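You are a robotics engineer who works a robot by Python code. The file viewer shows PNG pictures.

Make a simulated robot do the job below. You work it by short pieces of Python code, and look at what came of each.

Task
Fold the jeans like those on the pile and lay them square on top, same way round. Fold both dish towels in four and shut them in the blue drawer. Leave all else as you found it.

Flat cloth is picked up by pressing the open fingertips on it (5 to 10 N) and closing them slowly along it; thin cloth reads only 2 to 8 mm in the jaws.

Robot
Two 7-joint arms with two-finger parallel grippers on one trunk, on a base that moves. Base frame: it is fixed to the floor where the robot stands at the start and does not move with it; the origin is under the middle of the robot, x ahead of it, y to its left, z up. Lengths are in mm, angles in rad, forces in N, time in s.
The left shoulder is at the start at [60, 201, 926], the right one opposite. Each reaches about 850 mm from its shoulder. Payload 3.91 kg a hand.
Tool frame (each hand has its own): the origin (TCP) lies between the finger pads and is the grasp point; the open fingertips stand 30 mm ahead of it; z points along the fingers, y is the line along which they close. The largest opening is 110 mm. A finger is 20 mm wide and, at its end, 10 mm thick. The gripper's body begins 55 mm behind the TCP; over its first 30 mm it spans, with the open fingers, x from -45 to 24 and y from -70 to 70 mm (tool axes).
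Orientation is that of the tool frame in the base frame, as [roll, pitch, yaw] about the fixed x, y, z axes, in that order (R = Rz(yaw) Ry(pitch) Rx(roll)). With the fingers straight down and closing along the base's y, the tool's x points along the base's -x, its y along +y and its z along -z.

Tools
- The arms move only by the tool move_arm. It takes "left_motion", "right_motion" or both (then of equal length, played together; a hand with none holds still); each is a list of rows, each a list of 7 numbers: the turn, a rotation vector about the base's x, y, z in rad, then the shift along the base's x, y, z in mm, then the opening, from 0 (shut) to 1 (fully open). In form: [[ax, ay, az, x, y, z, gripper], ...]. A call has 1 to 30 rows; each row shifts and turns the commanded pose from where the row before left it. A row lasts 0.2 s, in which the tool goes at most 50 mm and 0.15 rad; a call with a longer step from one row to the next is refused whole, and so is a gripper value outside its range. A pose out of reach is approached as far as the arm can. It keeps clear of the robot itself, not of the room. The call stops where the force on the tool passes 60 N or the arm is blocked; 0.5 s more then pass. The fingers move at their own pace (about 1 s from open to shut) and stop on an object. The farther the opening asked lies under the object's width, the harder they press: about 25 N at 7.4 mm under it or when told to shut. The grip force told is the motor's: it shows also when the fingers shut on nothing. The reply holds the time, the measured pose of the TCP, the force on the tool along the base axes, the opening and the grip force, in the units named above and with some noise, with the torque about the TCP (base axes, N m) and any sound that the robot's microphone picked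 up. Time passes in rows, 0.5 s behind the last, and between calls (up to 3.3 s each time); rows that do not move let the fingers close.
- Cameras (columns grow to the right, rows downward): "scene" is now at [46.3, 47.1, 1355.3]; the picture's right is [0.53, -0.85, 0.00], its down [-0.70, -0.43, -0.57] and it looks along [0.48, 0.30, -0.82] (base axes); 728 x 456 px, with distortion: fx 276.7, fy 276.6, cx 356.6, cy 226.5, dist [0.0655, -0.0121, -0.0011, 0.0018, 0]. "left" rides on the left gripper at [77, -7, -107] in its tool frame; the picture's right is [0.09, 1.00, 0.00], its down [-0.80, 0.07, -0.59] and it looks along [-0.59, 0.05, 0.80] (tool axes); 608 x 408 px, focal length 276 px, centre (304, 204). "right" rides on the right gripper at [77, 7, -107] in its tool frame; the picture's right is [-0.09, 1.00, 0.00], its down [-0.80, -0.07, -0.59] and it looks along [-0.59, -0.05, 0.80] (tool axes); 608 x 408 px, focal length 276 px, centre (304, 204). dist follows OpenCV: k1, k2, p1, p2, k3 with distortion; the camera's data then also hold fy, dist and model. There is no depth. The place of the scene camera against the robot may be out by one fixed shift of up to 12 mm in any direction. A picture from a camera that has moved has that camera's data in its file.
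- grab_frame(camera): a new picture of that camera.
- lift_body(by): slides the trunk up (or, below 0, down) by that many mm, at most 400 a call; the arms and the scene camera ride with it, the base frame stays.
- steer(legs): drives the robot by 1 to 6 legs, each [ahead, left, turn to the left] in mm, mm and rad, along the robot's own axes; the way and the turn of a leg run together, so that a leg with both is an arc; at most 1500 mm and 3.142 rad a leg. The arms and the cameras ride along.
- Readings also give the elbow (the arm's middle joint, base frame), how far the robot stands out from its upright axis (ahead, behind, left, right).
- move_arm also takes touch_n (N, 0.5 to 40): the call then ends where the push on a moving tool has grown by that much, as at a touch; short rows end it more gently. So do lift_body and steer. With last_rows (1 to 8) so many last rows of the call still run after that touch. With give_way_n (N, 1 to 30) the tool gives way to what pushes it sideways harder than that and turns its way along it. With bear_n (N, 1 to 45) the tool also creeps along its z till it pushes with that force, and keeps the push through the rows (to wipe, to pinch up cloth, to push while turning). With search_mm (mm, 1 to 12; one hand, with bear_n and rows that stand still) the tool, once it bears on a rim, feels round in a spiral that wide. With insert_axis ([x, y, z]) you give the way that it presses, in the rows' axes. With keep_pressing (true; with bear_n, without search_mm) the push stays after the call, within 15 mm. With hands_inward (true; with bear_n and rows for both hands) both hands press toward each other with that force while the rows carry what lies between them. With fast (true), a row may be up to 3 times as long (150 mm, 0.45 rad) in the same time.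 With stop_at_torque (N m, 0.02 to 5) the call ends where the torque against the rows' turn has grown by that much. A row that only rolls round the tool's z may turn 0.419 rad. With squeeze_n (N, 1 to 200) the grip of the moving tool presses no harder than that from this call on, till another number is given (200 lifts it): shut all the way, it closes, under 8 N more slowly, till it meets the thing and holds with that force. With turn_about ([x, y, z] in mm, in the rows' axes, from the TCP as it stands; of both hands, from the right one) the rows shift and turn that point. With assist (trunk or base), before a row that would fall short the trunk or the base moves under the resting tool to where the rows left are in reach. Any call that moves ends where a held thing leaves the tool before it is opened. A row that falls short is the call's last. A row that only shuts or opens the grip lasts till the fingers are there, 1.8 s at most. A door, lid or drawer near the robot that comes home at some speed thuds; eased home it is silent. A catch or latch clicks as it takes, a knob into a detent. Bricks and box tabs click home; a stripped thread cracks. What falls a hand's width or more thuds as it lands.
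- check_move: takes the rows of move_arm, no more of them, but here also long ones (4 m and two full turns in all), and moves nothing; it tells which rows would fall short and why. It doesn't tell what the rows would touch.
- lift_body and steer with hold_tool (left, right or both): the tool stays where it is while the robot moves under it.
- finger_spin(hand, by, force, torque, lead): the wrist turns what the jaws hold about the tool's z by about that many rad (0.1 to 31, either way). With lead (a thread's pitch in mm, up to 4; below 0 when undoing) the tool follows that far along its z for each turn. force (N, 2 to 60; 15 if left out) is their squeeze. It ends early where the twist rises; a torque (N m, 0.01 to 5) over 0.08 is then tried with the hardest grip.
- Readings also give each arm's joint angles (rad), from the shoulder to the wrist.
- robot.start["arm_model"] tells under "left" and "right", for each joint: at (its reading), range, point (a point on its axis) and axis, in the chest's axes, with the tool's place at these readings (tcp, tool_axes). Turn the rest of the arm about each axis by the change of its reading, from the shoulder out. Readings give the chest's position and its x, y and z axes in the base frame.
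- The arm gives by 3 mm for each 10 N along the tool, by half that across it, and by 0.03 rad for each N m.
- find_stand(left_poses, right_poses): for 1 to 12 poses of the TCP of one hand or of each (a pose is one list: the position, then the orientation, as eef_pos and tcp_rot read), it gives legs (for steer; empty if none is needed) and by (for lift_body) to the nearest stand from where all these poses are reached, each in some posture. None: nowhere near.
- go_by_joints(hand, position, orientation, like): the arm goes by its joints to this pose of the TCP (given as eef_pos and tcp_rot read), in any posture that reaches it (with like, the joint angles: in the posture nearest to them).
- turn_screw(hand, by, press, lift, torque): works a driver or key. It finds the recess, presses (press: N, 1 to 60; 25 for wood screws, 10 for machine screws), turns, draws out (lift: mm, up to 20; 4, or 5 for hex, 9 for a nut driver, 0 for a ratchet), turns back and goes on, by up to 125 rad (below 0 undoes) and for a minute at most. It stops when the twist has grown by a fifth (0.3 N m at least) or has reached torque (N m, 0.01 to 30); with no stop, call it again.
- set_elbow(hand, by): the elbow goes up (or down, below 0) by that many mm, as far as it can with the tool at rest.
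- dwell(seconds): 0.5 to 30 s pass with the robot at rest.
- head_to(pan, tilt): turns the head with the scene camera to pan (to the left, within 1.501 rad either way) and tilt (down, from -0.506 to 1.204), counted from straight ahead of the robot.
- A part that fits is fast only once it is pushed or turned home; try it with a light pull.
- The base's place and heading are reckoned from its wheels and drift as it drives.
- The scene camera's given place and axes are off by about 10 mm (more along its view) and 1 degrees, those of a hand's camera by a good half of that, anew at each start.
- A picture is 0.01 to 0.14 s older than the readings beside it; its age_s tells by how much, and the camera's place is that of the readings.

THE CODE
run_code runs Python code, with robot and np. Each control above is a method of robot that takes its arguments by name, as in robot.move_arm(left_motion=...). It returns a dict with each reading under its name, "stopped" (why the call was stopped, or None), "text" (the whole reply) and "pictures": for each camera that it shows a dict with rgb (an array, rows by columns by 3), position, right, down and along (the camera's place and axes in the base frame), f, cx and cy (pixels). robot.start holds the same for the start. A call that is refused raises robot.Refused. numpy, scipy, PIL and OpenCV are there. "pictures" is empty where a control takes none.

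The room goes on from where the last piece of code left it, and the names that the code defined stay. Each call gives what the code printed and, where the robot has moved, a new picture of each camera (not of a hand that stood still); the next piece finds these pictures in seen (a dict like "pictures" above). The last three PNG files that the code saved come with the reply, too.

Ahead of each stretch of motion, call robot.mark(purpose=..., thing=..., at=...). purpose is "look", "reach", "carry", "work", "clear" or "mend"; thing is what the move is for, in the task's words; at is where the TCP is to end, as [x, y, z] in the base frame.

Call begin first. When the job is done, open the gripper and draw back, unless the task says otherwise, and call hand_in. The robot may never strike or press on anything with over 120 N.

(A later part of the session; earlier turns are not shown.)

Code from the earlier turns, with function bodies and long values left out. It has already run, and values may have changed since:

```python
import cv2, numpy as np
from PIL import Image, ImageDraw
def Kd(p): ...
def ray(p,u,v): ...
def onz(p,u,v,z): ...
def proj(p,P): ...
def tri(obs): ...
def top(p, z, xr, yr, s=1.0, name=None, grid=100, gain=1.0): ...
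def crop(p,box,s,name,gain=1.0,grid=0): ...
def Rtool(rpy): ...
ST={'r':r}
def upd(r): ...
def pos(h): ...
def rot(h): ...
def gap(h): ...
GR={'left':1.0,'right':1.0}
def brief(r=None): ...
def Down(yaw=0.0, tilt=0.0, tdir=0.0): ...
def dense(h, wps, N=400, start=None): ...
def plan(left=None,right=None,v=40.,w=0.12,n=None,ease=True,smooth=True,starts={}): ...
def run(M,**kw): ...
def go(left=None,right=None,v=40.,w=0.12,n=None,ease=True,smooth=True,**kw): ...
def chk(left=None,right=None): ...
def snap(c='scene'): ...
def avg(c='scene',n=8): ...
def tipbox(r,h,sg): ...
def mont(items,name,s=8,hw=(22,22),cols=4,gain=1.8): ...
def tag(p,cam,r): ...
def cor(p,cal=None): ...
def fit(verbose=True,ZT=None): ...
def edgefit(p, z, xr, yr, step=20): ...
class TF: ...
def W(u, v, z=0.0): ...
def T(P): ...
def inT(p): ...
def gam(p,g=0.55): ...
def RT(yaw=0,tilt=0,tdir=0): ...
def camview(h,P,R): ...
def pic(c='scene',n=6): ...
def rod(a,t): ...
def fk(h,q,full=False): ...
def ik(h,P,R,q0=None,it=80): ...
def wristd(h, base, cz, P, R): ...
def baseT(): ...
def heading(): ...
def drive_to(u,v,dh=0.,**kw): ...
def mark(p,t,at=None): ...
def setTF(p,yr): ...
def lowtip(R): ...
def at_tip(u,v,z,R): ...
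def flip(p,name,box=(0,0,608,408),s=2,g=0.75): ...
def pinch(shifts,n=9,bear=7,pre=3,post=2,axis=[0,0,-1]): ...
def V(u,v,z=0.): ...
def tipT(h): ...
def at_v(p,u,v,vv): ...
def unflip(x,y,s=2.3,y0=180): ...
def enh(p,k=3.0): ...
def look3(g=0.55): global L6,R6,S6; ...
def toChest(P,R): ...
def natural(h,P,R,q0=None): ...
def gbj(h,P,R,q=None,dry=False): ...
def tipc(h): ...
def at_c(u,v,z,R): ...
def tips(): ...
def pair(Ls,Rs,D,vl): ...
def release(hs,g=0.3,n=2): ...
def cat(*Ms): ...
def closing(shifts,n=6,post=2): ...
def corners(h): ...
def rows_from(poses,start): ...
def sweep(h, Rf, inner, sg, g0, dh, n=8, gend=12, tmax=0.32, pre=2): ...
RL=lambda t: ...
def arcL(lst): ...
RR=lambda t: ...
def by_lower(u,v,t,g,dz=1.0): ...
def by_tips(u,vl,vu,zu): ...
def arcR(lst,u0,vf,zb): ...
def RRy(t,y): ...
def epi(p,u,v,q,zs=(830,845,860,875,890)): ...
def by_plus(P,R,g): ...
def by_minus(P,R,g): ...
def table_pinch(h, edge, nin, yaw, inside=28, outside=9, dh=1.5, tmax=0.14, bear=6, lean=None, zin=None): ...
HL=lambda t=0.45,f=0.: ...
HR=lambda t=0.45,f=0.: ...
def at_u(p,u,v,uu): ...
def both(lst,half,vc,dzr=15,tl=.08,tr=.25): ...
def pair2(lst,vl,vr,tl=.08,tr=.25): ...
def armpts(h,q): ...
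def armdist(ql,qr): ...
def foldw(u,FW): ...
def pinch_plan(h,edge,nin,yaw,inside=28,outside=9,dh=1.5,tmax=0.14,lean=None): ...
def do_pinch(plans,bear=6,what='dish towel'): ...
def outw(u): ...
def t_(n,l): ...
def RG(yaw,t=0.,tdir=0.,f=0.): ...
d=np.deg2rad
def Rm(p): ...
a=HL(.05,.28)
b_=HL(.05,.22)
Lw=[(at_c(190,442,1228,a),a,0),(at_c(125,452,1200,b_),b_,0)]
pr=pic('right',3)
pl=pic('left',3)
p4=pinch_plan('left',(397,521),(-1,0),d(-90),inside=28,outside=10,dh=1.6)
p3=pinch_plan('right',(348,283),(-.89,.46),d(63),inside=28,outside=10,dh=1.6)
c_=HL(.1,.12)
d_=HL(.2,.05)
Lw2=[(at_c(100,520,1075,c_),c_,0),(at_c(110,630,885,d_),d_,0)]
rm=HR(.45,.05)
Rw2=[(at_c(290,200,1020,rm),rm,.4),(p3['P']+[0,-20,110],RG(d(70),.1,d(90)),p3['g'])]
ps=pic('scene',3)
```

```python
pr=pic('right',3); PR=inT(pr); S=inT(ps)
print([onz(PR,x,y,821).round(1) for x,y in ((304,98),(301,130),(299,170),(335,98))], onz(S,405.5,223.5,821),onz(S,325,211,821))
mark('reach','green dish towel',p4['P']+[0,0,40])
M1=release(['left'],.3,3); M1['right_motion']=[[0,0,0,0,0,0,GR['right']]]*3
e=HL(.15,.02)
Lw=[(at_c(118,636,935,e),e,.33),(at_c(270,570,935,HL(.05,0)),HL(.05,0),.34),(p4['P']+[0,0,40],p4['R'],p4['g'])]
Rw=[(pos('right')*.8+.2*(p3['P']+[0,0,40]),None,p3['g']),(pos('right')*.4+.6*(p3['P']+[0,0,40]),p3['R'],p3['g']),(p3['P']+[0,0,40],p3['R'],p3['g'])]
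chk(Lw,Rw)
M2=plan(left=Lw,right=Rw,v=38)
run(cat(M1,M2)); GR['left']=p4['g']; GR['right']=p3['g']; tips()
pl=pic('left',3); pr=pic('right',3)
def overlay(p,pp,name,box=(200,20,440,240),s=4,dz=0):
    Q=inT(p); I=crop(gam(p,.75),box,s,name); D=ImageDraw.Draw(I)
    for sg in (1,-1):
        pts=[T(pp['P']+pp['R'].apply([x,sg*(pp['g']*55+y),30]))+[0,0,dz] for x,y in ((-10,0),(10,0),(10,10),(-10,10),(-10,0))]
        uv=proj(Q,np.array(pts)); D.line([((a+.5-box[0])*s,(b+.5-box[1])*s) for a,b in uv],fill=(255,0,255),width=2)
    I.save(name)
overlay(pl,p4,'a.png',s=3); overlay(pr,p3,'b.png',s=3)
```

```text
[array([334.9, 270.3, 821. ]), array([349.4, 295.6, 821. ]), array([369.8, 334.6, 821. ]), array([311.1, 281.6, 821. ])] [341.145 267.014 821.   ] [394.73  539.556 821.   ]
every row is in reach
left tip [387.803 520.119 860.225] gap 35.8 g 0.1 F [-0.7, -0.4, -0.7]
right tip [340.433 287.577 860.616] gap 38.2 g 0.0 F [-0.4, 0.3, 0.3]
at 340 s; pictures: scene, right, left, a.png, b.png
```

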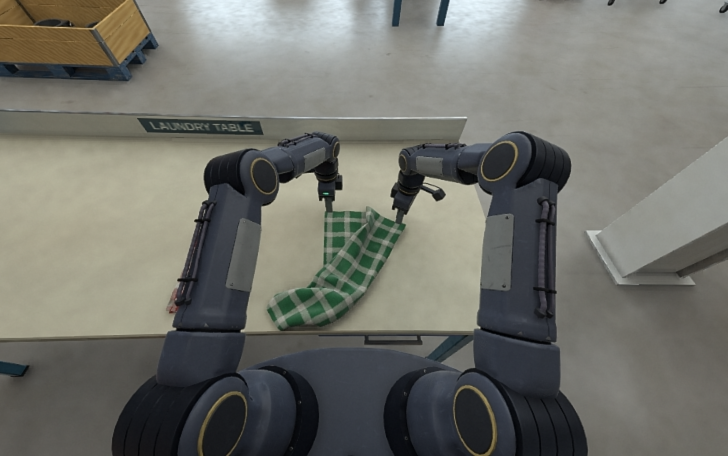

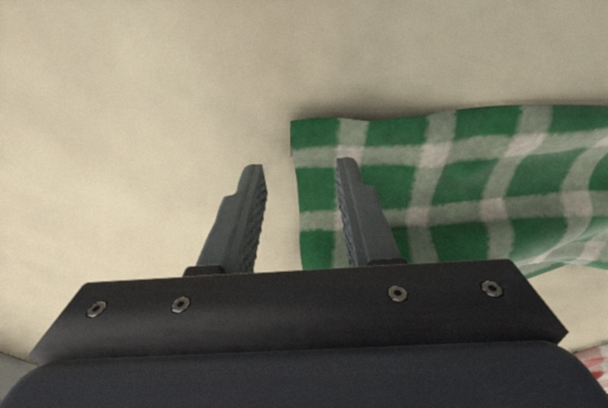

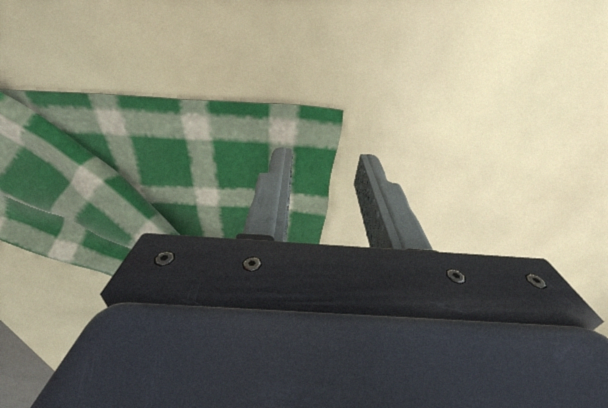

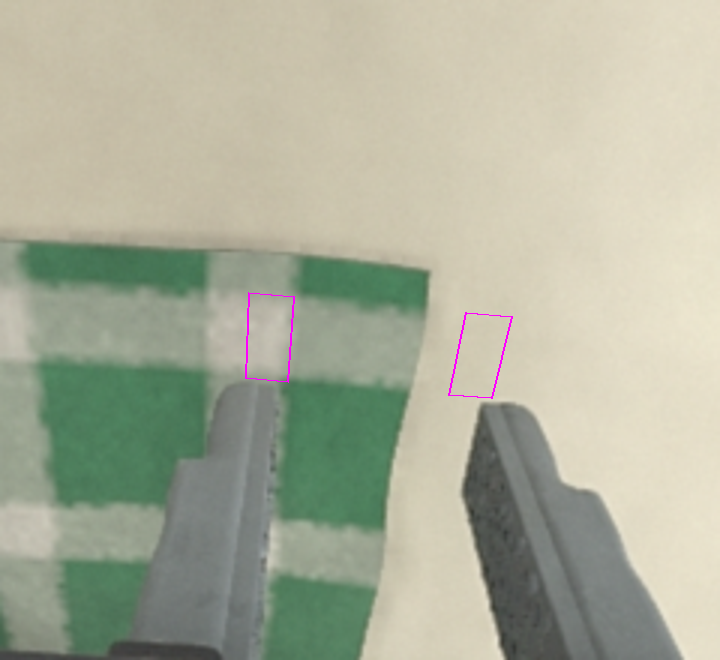

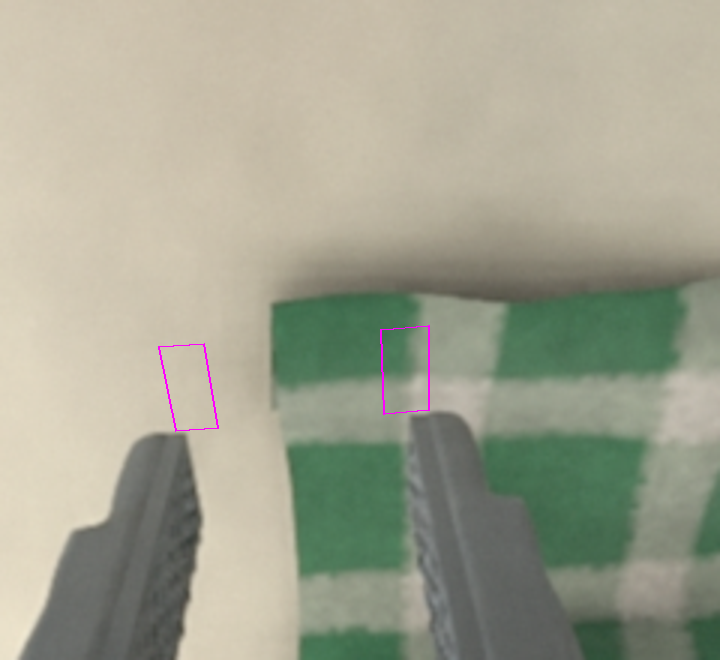

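```python
p3=pinch_plan('right',(344.5,285.5),(-.89,.46),d(63),inside=28,outside=10,dh=1.6)
do_pinch({'left':p4,'right':p3},bear=6,what='green dish towel')
pl=pic('left',3); pr=pic('right',3)
crop(gam(pl,.75),(200,40,440,240),3,'a.png'); crop(gam(pr,.75),(200,40,440,240),3,'b.png')
```

```text
left tip [372.511 520.227 821.193] gap 1.8 g 24.9 F [0.7, -0.1, 5.3]
right tip [322.809 297.659 821.8  ] gap 6.9 g 3.2 F [1.3, -0.1, 5.7]
at 344 s; pictures: scene, right, left, a.png, b.png
```

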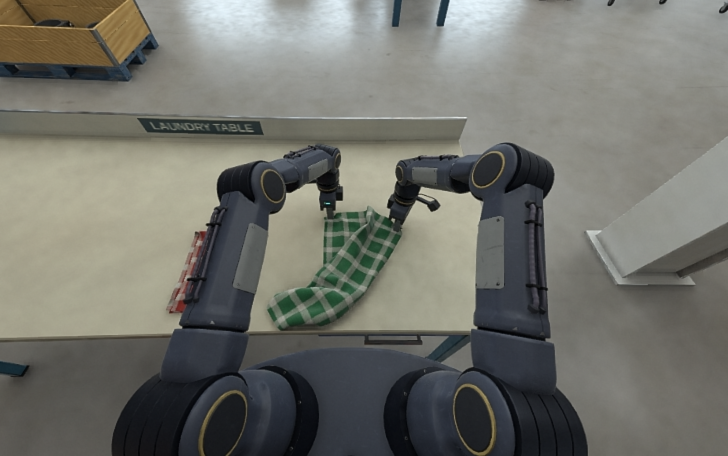

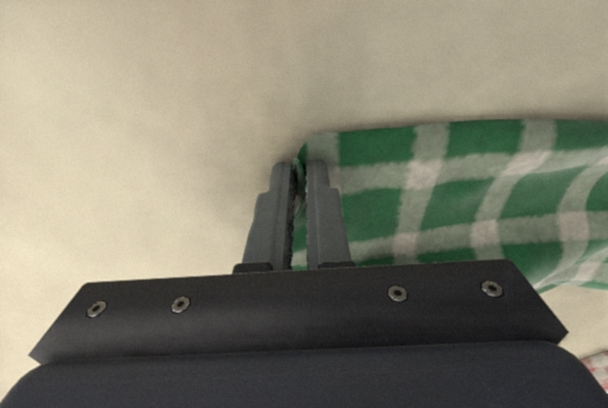

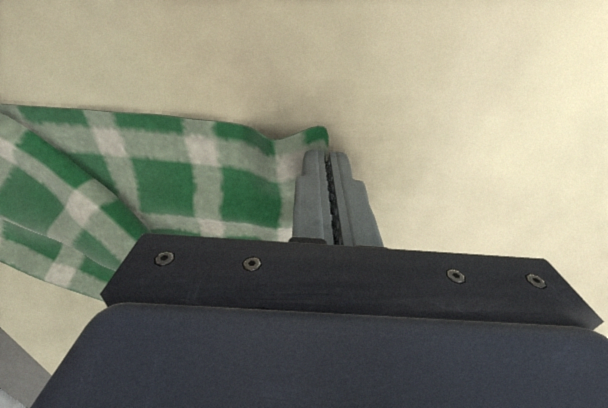

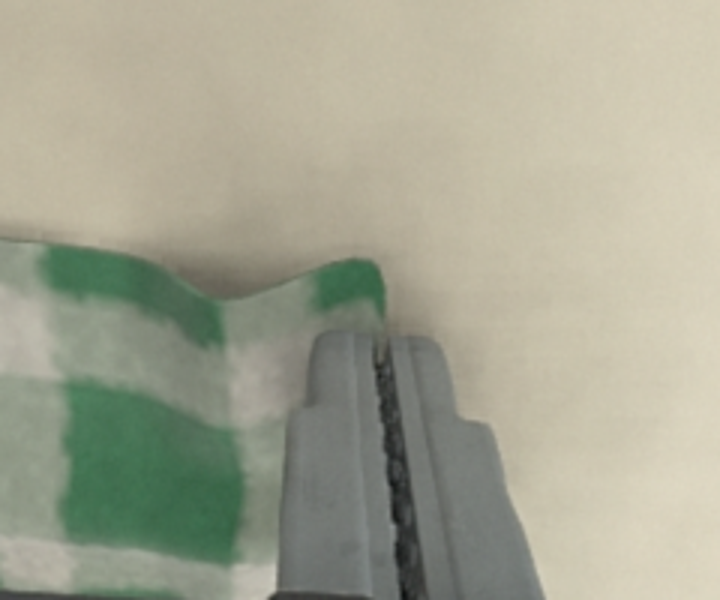

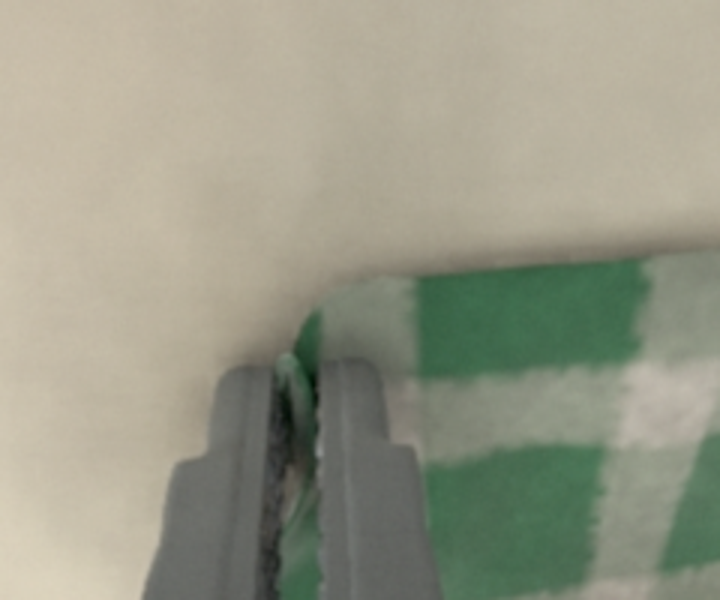

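```python
def pairG(lst,half,vc,tl=.06,tr=.06):
    Lw=[];Rw=[]
    for u,z,f in lst:
        a,b=HL(tl,f),HR(tr,f); Lw.append((at_c(u,vc+half,z,a),a,0)); Rw.append((at_c(u,vc-half,z,b),b,0))
    return Lw,Rw
Lw,Rw=pairG([(290,1010,.12)],142,435)
a=RG(d(-90),.05,np.pi); b=RG(d(72),.05,np.pi)
Lw=[(at_c(362,528,868,a),a,0)]+Lw; Rw=[(at_c(325,296,868,b),b,0)]+Rw
L2,R2=pairG([(180,1215,.25),(70,1365,.3)],144,450)
chk(Lw+L2,Rw+R2)
mark('work','green dish towel',Lw[-1][0])
go(left=Lw,right=Rw,v=30); tips()
```

```text
every row is in reach
left tip [ 287.39   577.322 1006.07 ] gap 1.8 g 25.5 F [-0.6, -0.3, -0.9]
right tip [ 288.749  293.421 1007.781] gap 2.9 g 25.2 F [-0.2, 0.4, -0.3]
at 346 s; pictures: scene, right, left
```

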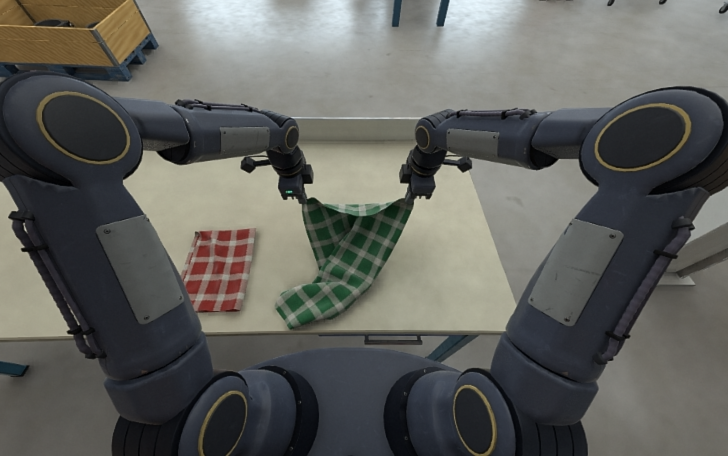

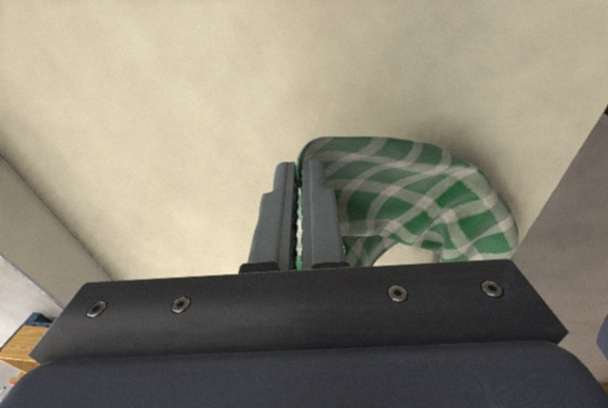

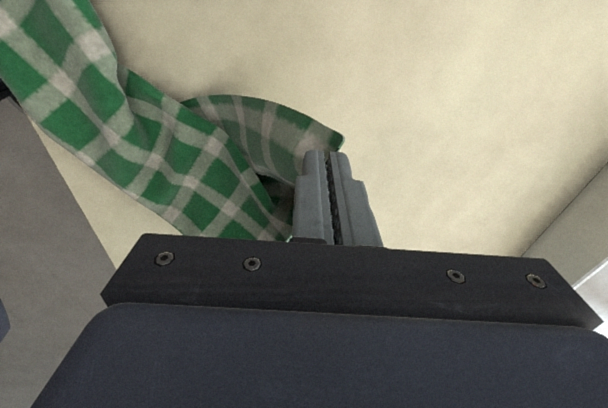

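```python
L2,R2=pairG([(200,1215,.25),(85,1372,.3)],147,450)
chk(L2,R2)
mark('work','green dish towel',L2[-1][0])
go(left=L2,right=R2,v=30); tips()
ps=pic('scene',3); crop(gam(ps,.7),(220,60,520,380),3,'a.png',grid=20)
```

```text
every row is in reach
left tip [  85.966  597.508 1372.746] gap 1.8 g 25.2 F [-0.6, -0.2, -0.8]
right tip [  84.644  303.427 1371.96 ] gap 2.9 g 25.2 F [0.2, 0.1, 0.2]
at 351 s; pictures: scene, right, left, a.png
```

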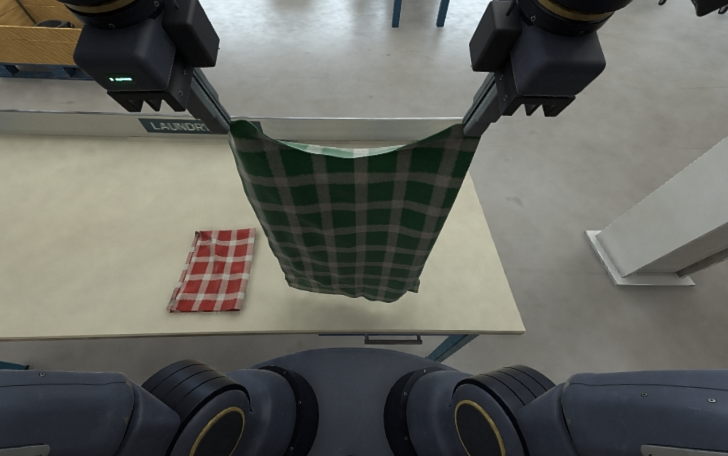

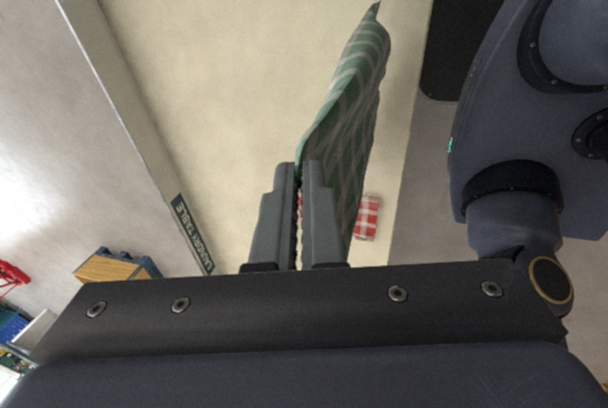

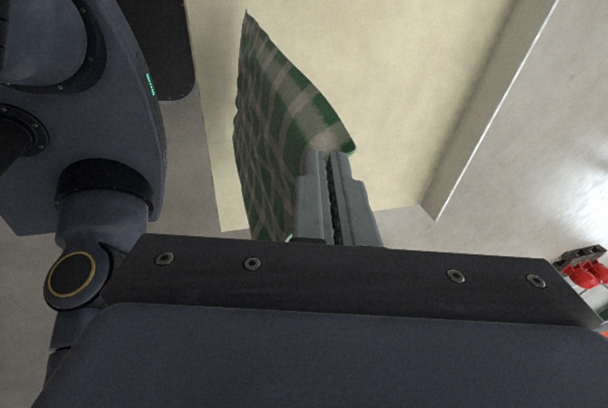

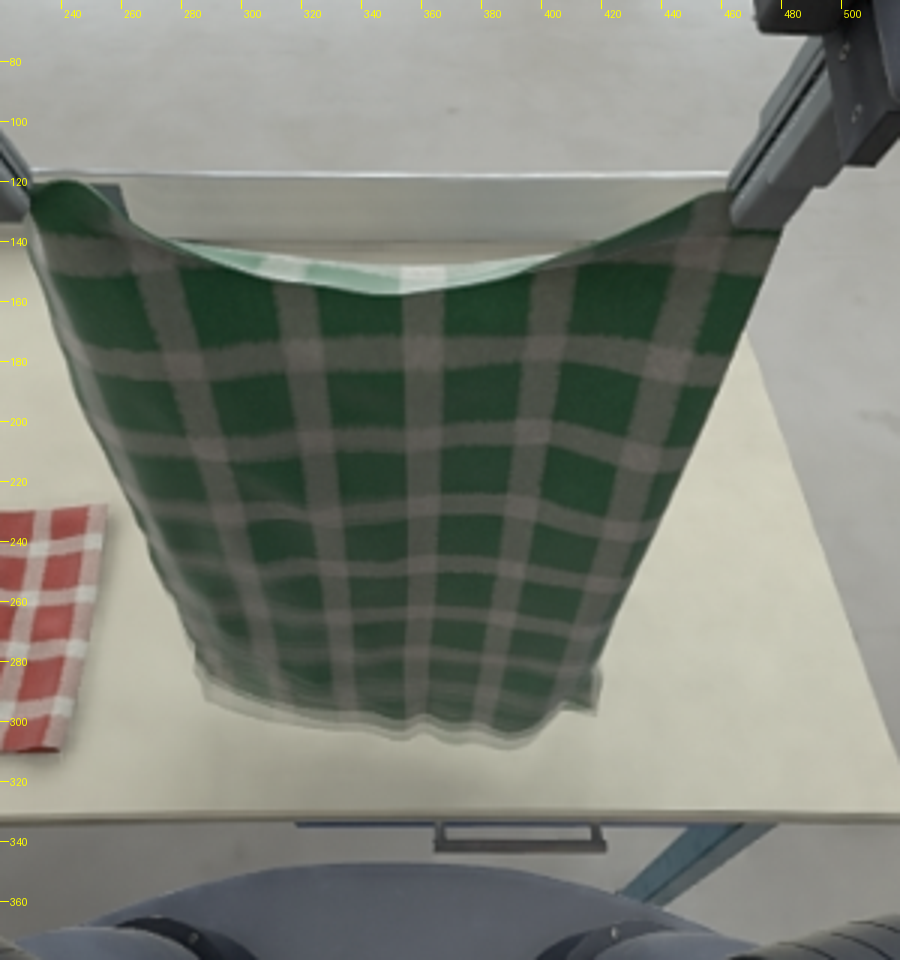

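```python
ps=pic('scene',1); pl=pic('left',1); pr=pic('right',1)
crop(gam(ps,.7),(270,250,440,320),6,'a.png',grid=10); crop(gam(pl,.7),(220,0,380,200),4,'b.png',grid=10); crop(gam(pr,.7),(260,0,420,200),4,'c.png',grid=10)
```

```text
at 355 s; pictures: a.png, b.png, c.png
```

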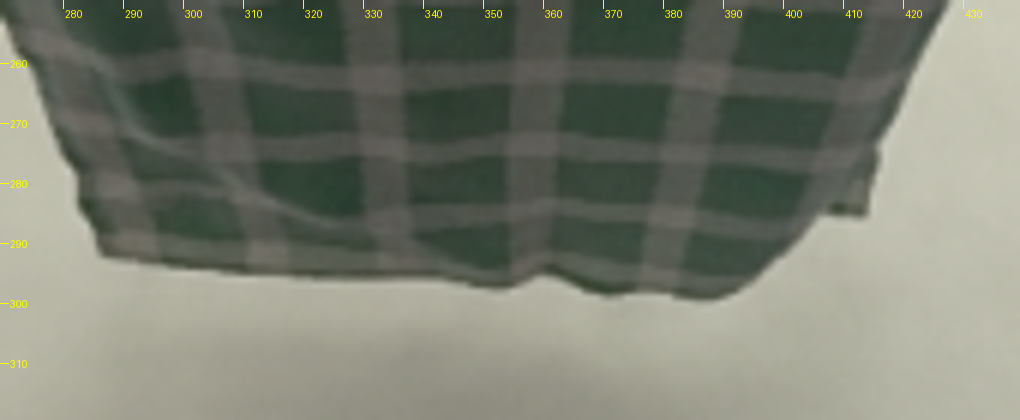

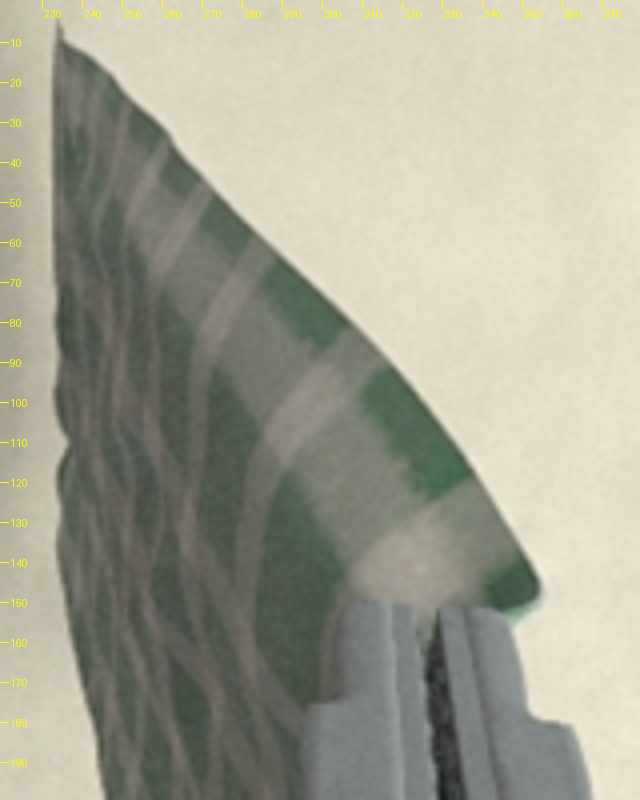

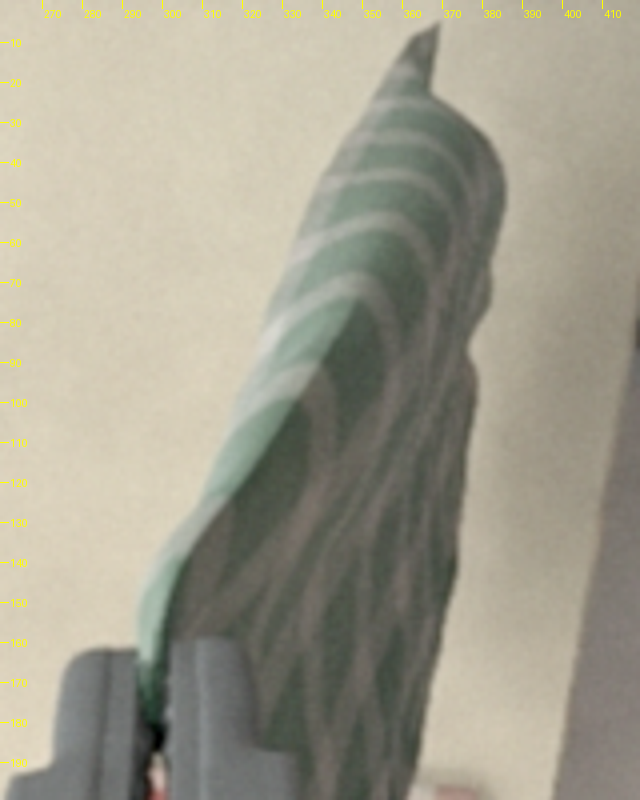

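```python
S=inT(ps); PL=inT(pl); PR=inT(pr)
t_('BL',[(S,285.7,292),(PL,234,4)]); t_('BR',[(S,414,285.7),(PR,369,5)]); t_('mid',[(S,360,295),(PR,376.5,86),(PL,237,109)])
```

```text
BL (array([ 88.88 , 623.393, 857.332]), [2.0095176649547812, 2.0095176649548177])
BR (array([106.736, 273.133, 849.089]), [0.7605182696503188, 0.7605182696503434])
mid (array([ 82.707, 420.981, 844.864]), [3.025752076922052, 2.523769675061982, 2.872411134078864])
at 355 s; pictures: none, as the robot has not moved
```

```python
L3,R3=pairG([(68,1346,.3),(98,1305,.3),(160,1262,.28),(242,1205,.26),(326,1148,.26),(408,1096,.28)],149,450)
ret=[(331,1037,.28),(250,977,.28),(169,912,.28),(109,865,.28),(69,838,.3)]
L4,R4=pairG(ret,149,450)
chk(L3+L4,R3+R4)
mark('work','green dish towel',L3[-1][0])
go(left=L3,right=R3,v=21); tips()
ps=pic('scene',3); top(inT(gam(ps,.7)),821,(0,420),(230,680),2.2,'a.png',20)
```

```text
every row is in reach
left tip [ 407.976  599.768 1095.969] gap 1.8 g 24.8 F [-1.0, -0.3, -0.9]
right tip [ 408.522  300.859 1095.14 ] gap 2.9 g 25.2 F [-0.5, 0.4, -0.2]
at 361 s; pictures: scene, right, left, a.png
```

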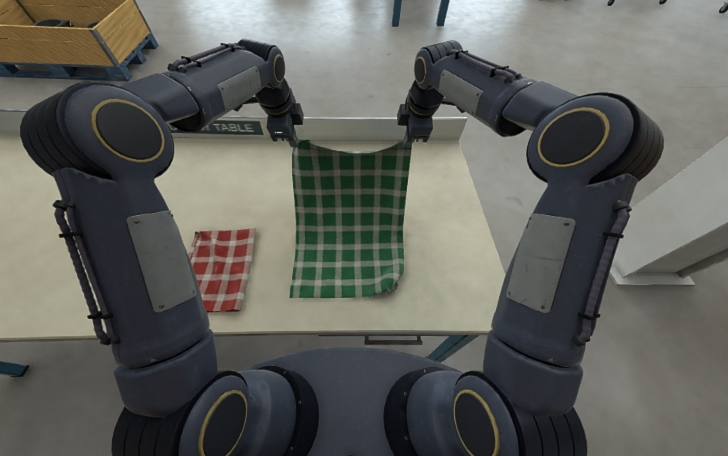

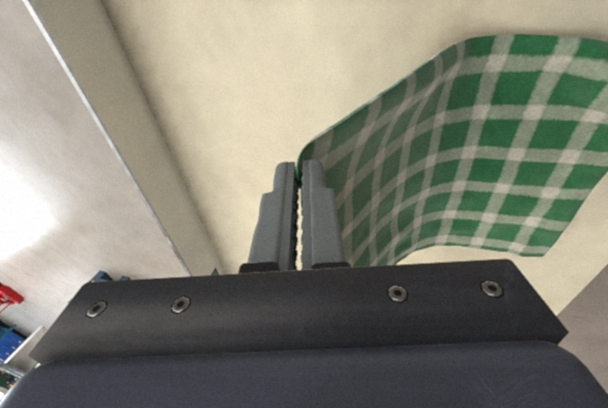

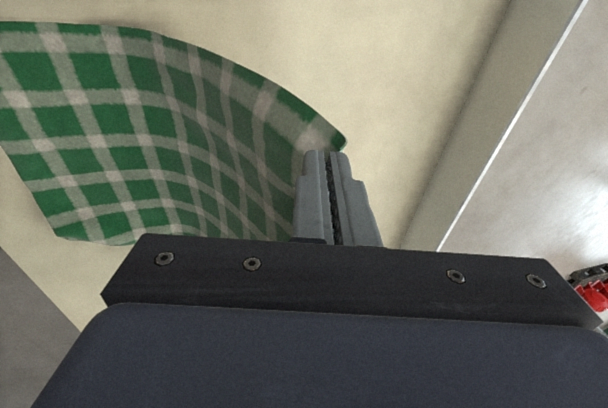

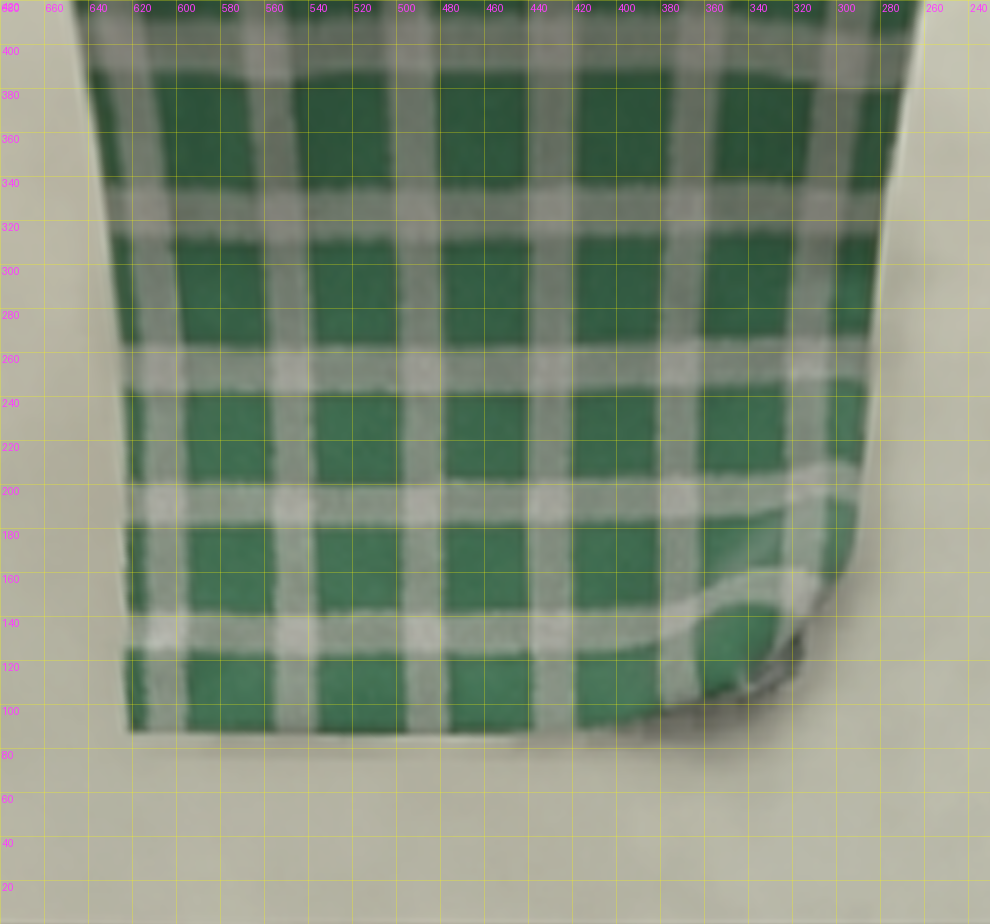

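```python
L3,R3=pairG([(300,1200,.28),(180,1300,.3),(85,1360,.3),(40,1364,.3)],150,450)
L4,R4=pairG([(72,1342,.3),(108,1323,.3),(150,1293,.3),(195,1258,.28),(262,1205,.26),(338,1150,.26),(415,1096,.28)],150,450)
chk(L3+L4,R3+R4)
mark('mend','green dish towel',L3[-1][0])
go(left=L3,right=R3,v=24); tips()
```

```text
every row is in reach
left tip [  39.205  600.118 1364.272] gap 1.8 g 24.3 F [-0.5, -0.3, -0.8]
right tip [  39.036  300.437 1364.223] gap 2.9 g 25.2 F [-0.2, 0.3, 0.2]
at 366 s; pictures: scene, right, left
```

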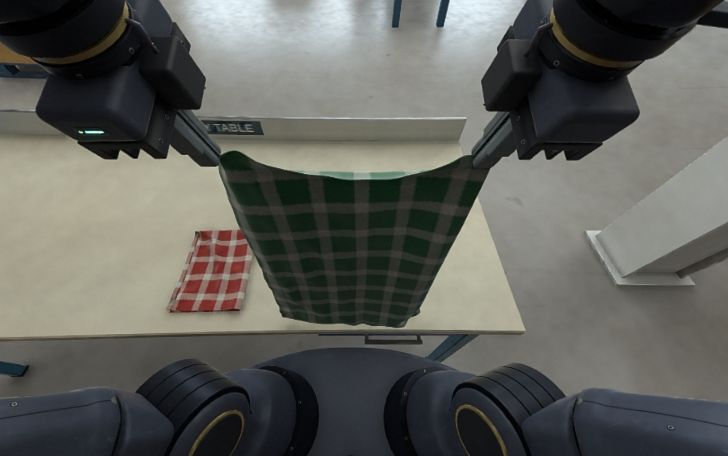

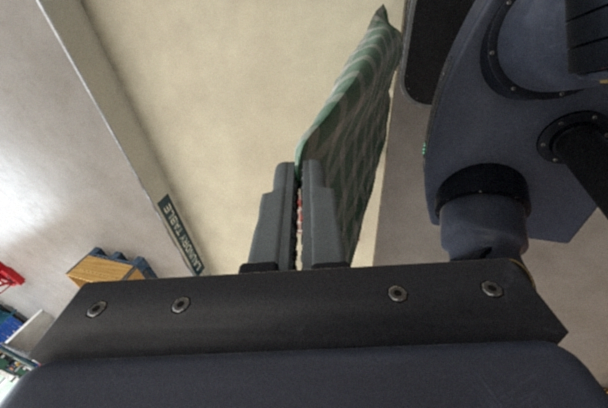

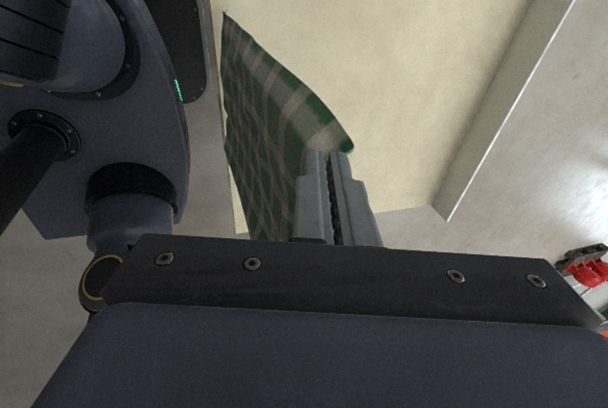

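```python
mark('work','green dish towel',L4[3][0])
go(left=L4[:4],right=R4[:4],v=17); tips()
ps=pic('scene',3); top(inT(gam(ps,.7)),821,(0,260),(230,680),2.2,'a.png',20)
pl=pic('left',2); pr=pic('right',2); crop(gam(pl,.7),(100,0,380,240),3,'b.png',grid=20); crop(gam(pr,.7),(260,0,540,260),3,'c.png',grid=20)
```

```text
left tip [ 196.081  599.072 1257.369] gap 1.8 g 24.6 F [-0.9, -0.4, -0.8]
right tip [ 196.095  299.654 1258.186] gap 2.9 g 24.6 F [-0.2, 0.3, -0.1]
at 370 s; pictures: scene, right, left, a.png, b.png, c.png
```

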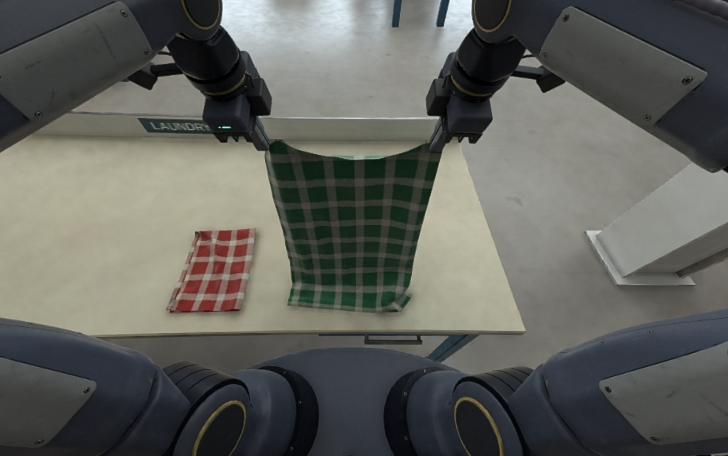

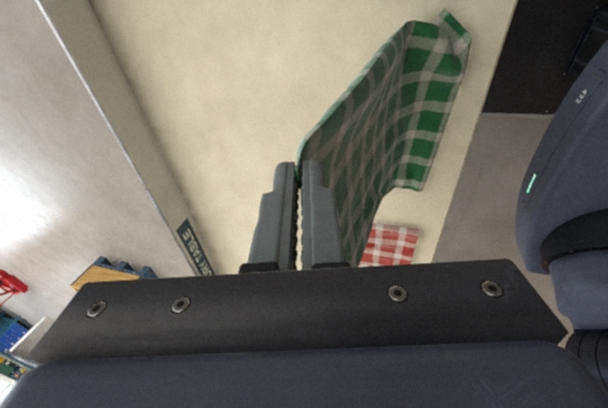

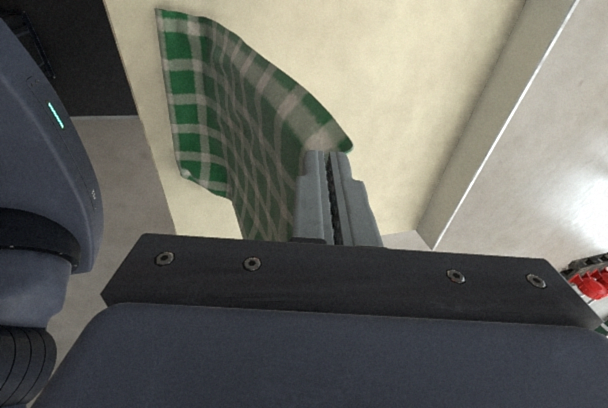

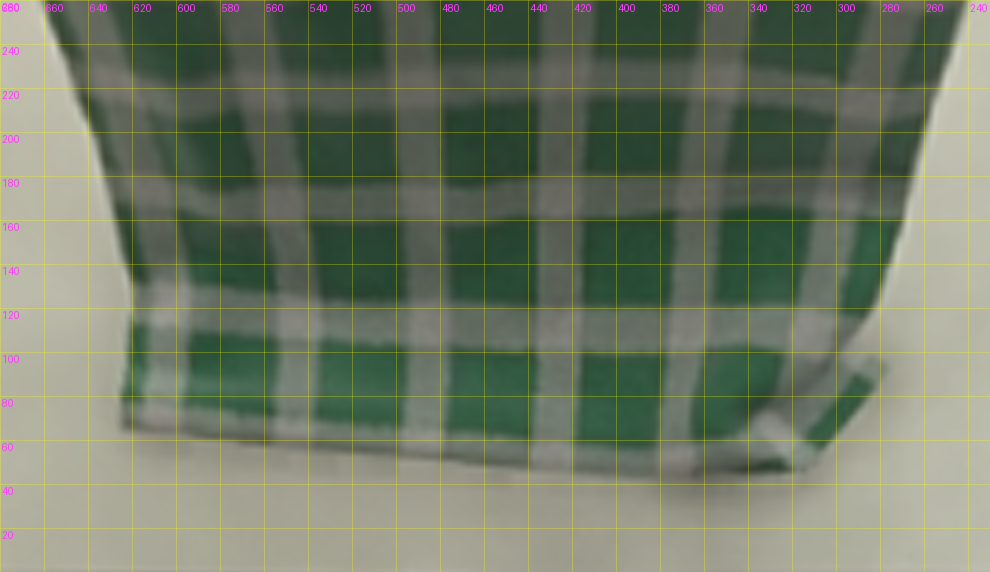

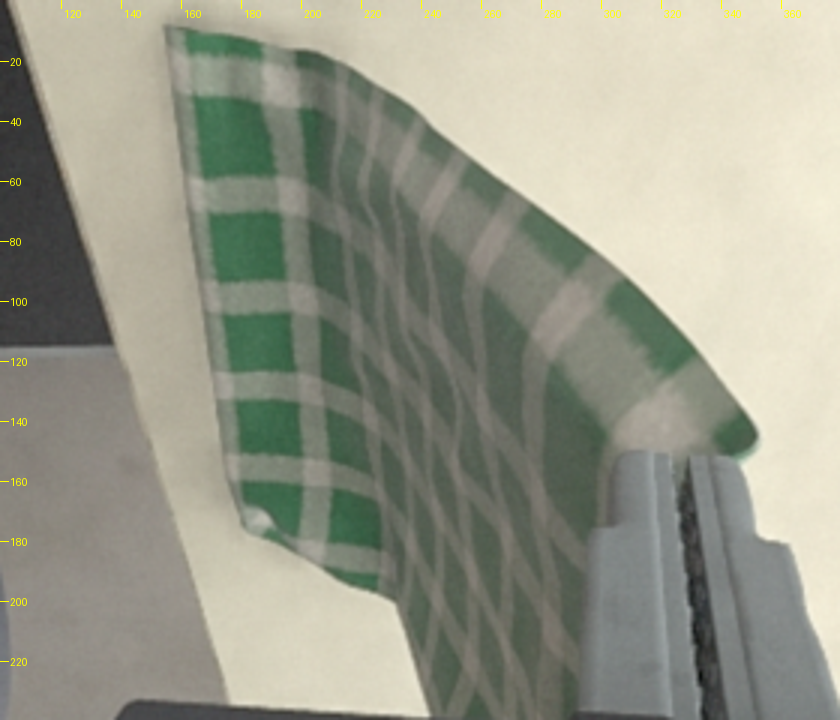

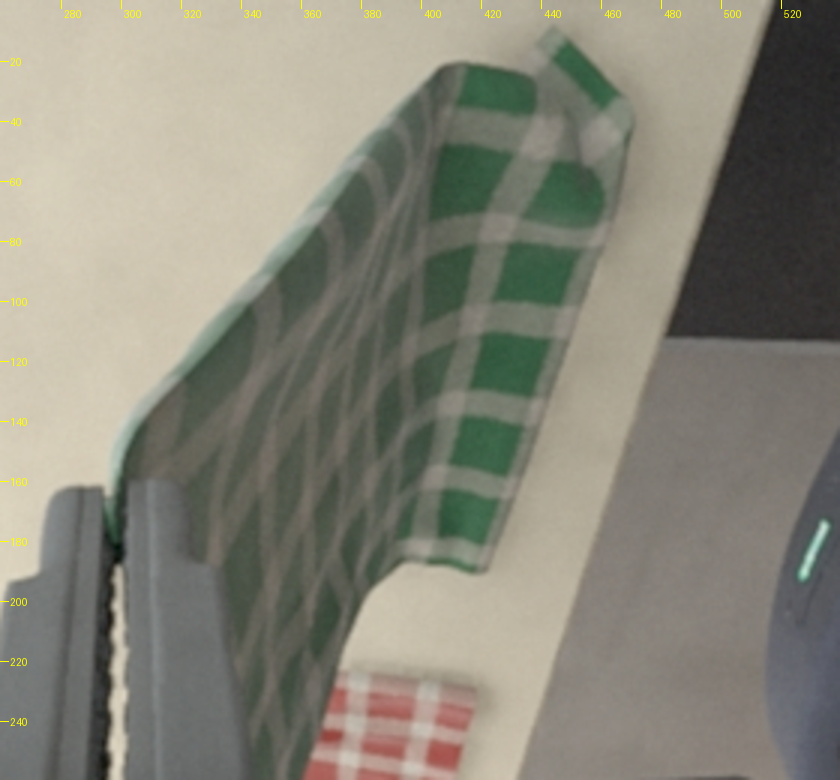

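```python
L3,R3=pairG([(110,1342,.3),(30,1368,.25),(-22,1364,.2),(-30,1340,.18),(-30,1300,.16)],150,450)
L4,R4=pairG([(20,1298,.2),(110,1297,.26),(195,1292,.28),(255,1250,.28)],150,450)
chk(L3+L4,R3+R4)
print({k:v for k,v in ST['r'].items() if 'stands' in k or 'out' in k})
print(ST['r']['text'])
```

```text
every row is in reach
{"left joints allow a turn about the tool's z of": [1.92, -4.189], "right joints allow a turn about the tool's z of": [4.014, -1.92], 'stands out': [480.0, 290.0, 380.0, 380.0]}
t: 369.2
left_eef_pos: [639.8, 611.4, 1286.1]
left_tcp_rot: [2.855, 0.056, 1.506]
left_ft_force: [-0.9, -0.4, -0.8]
left_ft_torque: [0.02, -0.1, 0.02]
left_finger_gap: 1.8
left_grasp_force: 24.6
left_joint angles: [-0.29, 0.122, 0.157, 1.539, -0.41, 1.351, -1.112]
left_elbow: [309.0, 778.0, 1463.0]
right_eef_pos: [625.6, 308.7, 1286.9]
right_tcp_rot: [-2.854, 0.061, -1.606]
right_ft_force: [-0.2, 0.3, -0.1]
right_ft_torque: [-0.01, -0.01, -0.01]
right_finger_gap: 2.9
right_grasp_force: 24.6
right_joint angles: [-0.208, 0.15, 0.284, 1.524, -0.429, 1.358, -1.082]
right_elbow: [283.0, 167.0, 1462.0]
left joints allow a turn about the tool's z of: [1.92, -4.189]
right joints allow a turn about the tool's z of: [4.014, -1.92]
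trunk travel left (down, up): [-589.0, 1.0]
robot x, y, heading: [191.5, 478.7, -0.057]
stands out: [480.0, 290.0, 380.0, 380.0]
chest position: [193.4, 478.6, 1144.0]
chest axes: [[0.9983, -0.0576, -0.0015], [0.0576, 0.9983, 0.0], [0.0015, -0.0001, 1.0]]
head pan, tilt: [0.002, 0.949]
at 370 s; pictures: scene
```

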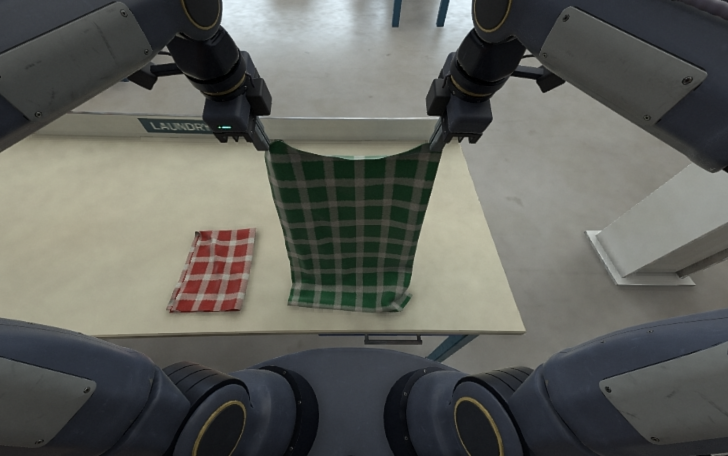

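```python
mark('mend','green dish towel',L3[-1][0])
go(left=L3,right=R3,v=20); tips()
pl=pic('left',1); pr=pic('right',1); crop(gam(pl,.7),(150,0,380,240),3,'b.png',grid=20); crop(gam(pr,.7),(260,0,490,260),3,'c.png',grid=20)
```

```text
left tip [ -30.087  600.551 1300.432] gap 1.8 g 25.0 F [-0.8, -0.1, -1.1]
right tip [ -29.634  300.402 1300.547] gap 2.9 g 25.2 F [-0.2, 0.5, -0.3]
at 375 s; pictures: scene, right, left, b.png, c.png
```

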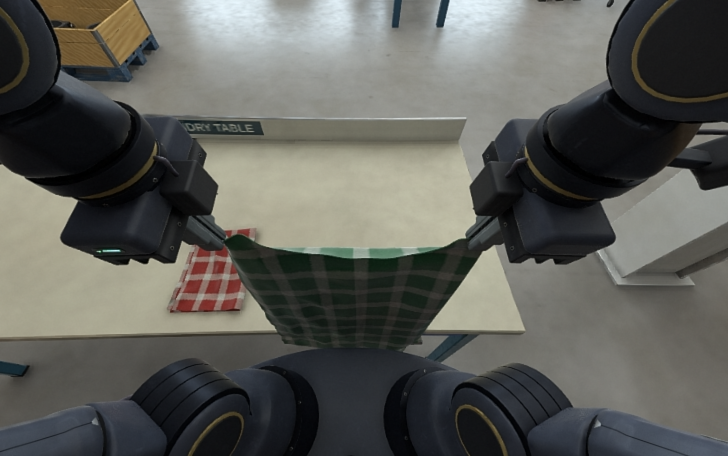

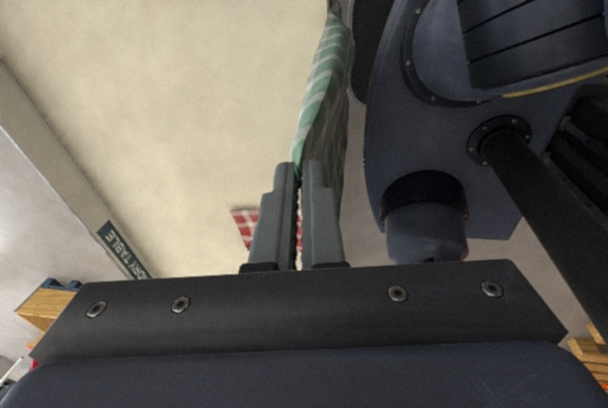

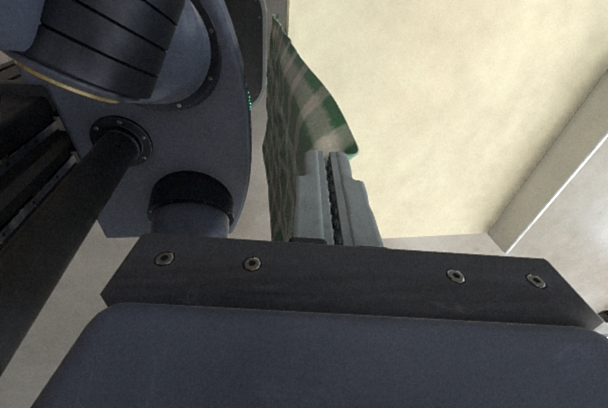

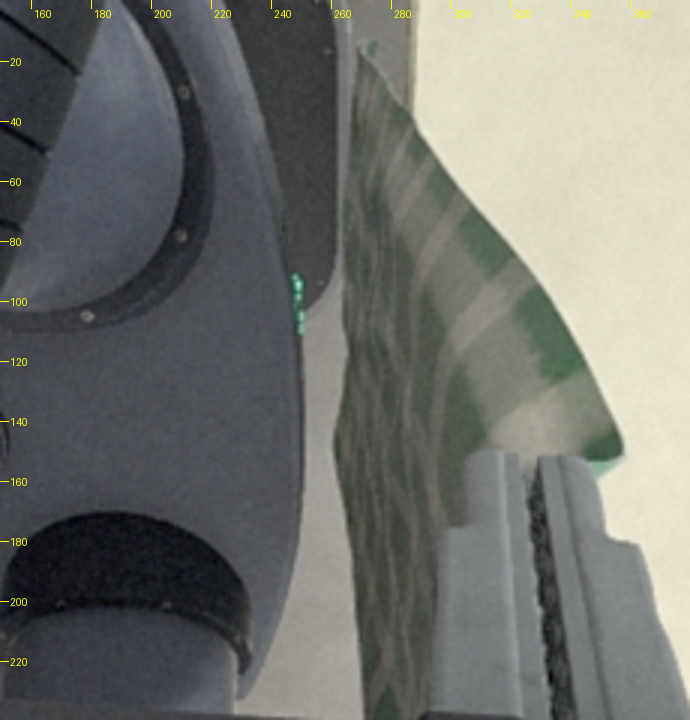

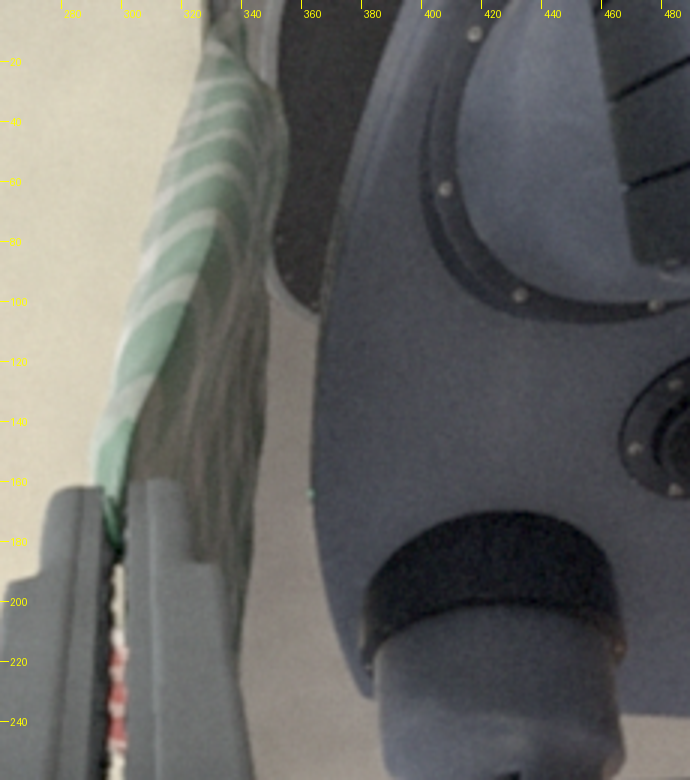

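```python
L4,R4=pairG([(20,1298,.2),(110,1297,.26),(190,1292,.28),(240,1280,.28),(285,1240,.28)],150,450)
chk(L4,R4)
mark('work','green dish towel',L4[-1][0])
go(left=L4,right=R4,v=19); tips()
ps=pic('scene',3); top(inT(gam(ps,.7)),821,(-30,260),(230,680),2.2,'a.png',20)
pl=pic('left',2); pr=pic('right',2); crop(gam(pl,.7),(60,0,380,240),3,'b.png',grid=20); crop(gam(pr,.7),(260,0,580,260),3,'c.png',grid=20)
```

```text
every row is in reach
left tip [ 284.764  600.654 1240.093] gap 1.8 g 25.5 F [-1.0, -0.5, -0.9]
right tip [ 285.055  300.134 1239.661] gap 2.9 g 25.4 F [-0.4, 0.4, -0.4]
at 381 s; pictures: scene, right, left, a.png, b.png, c.png
```

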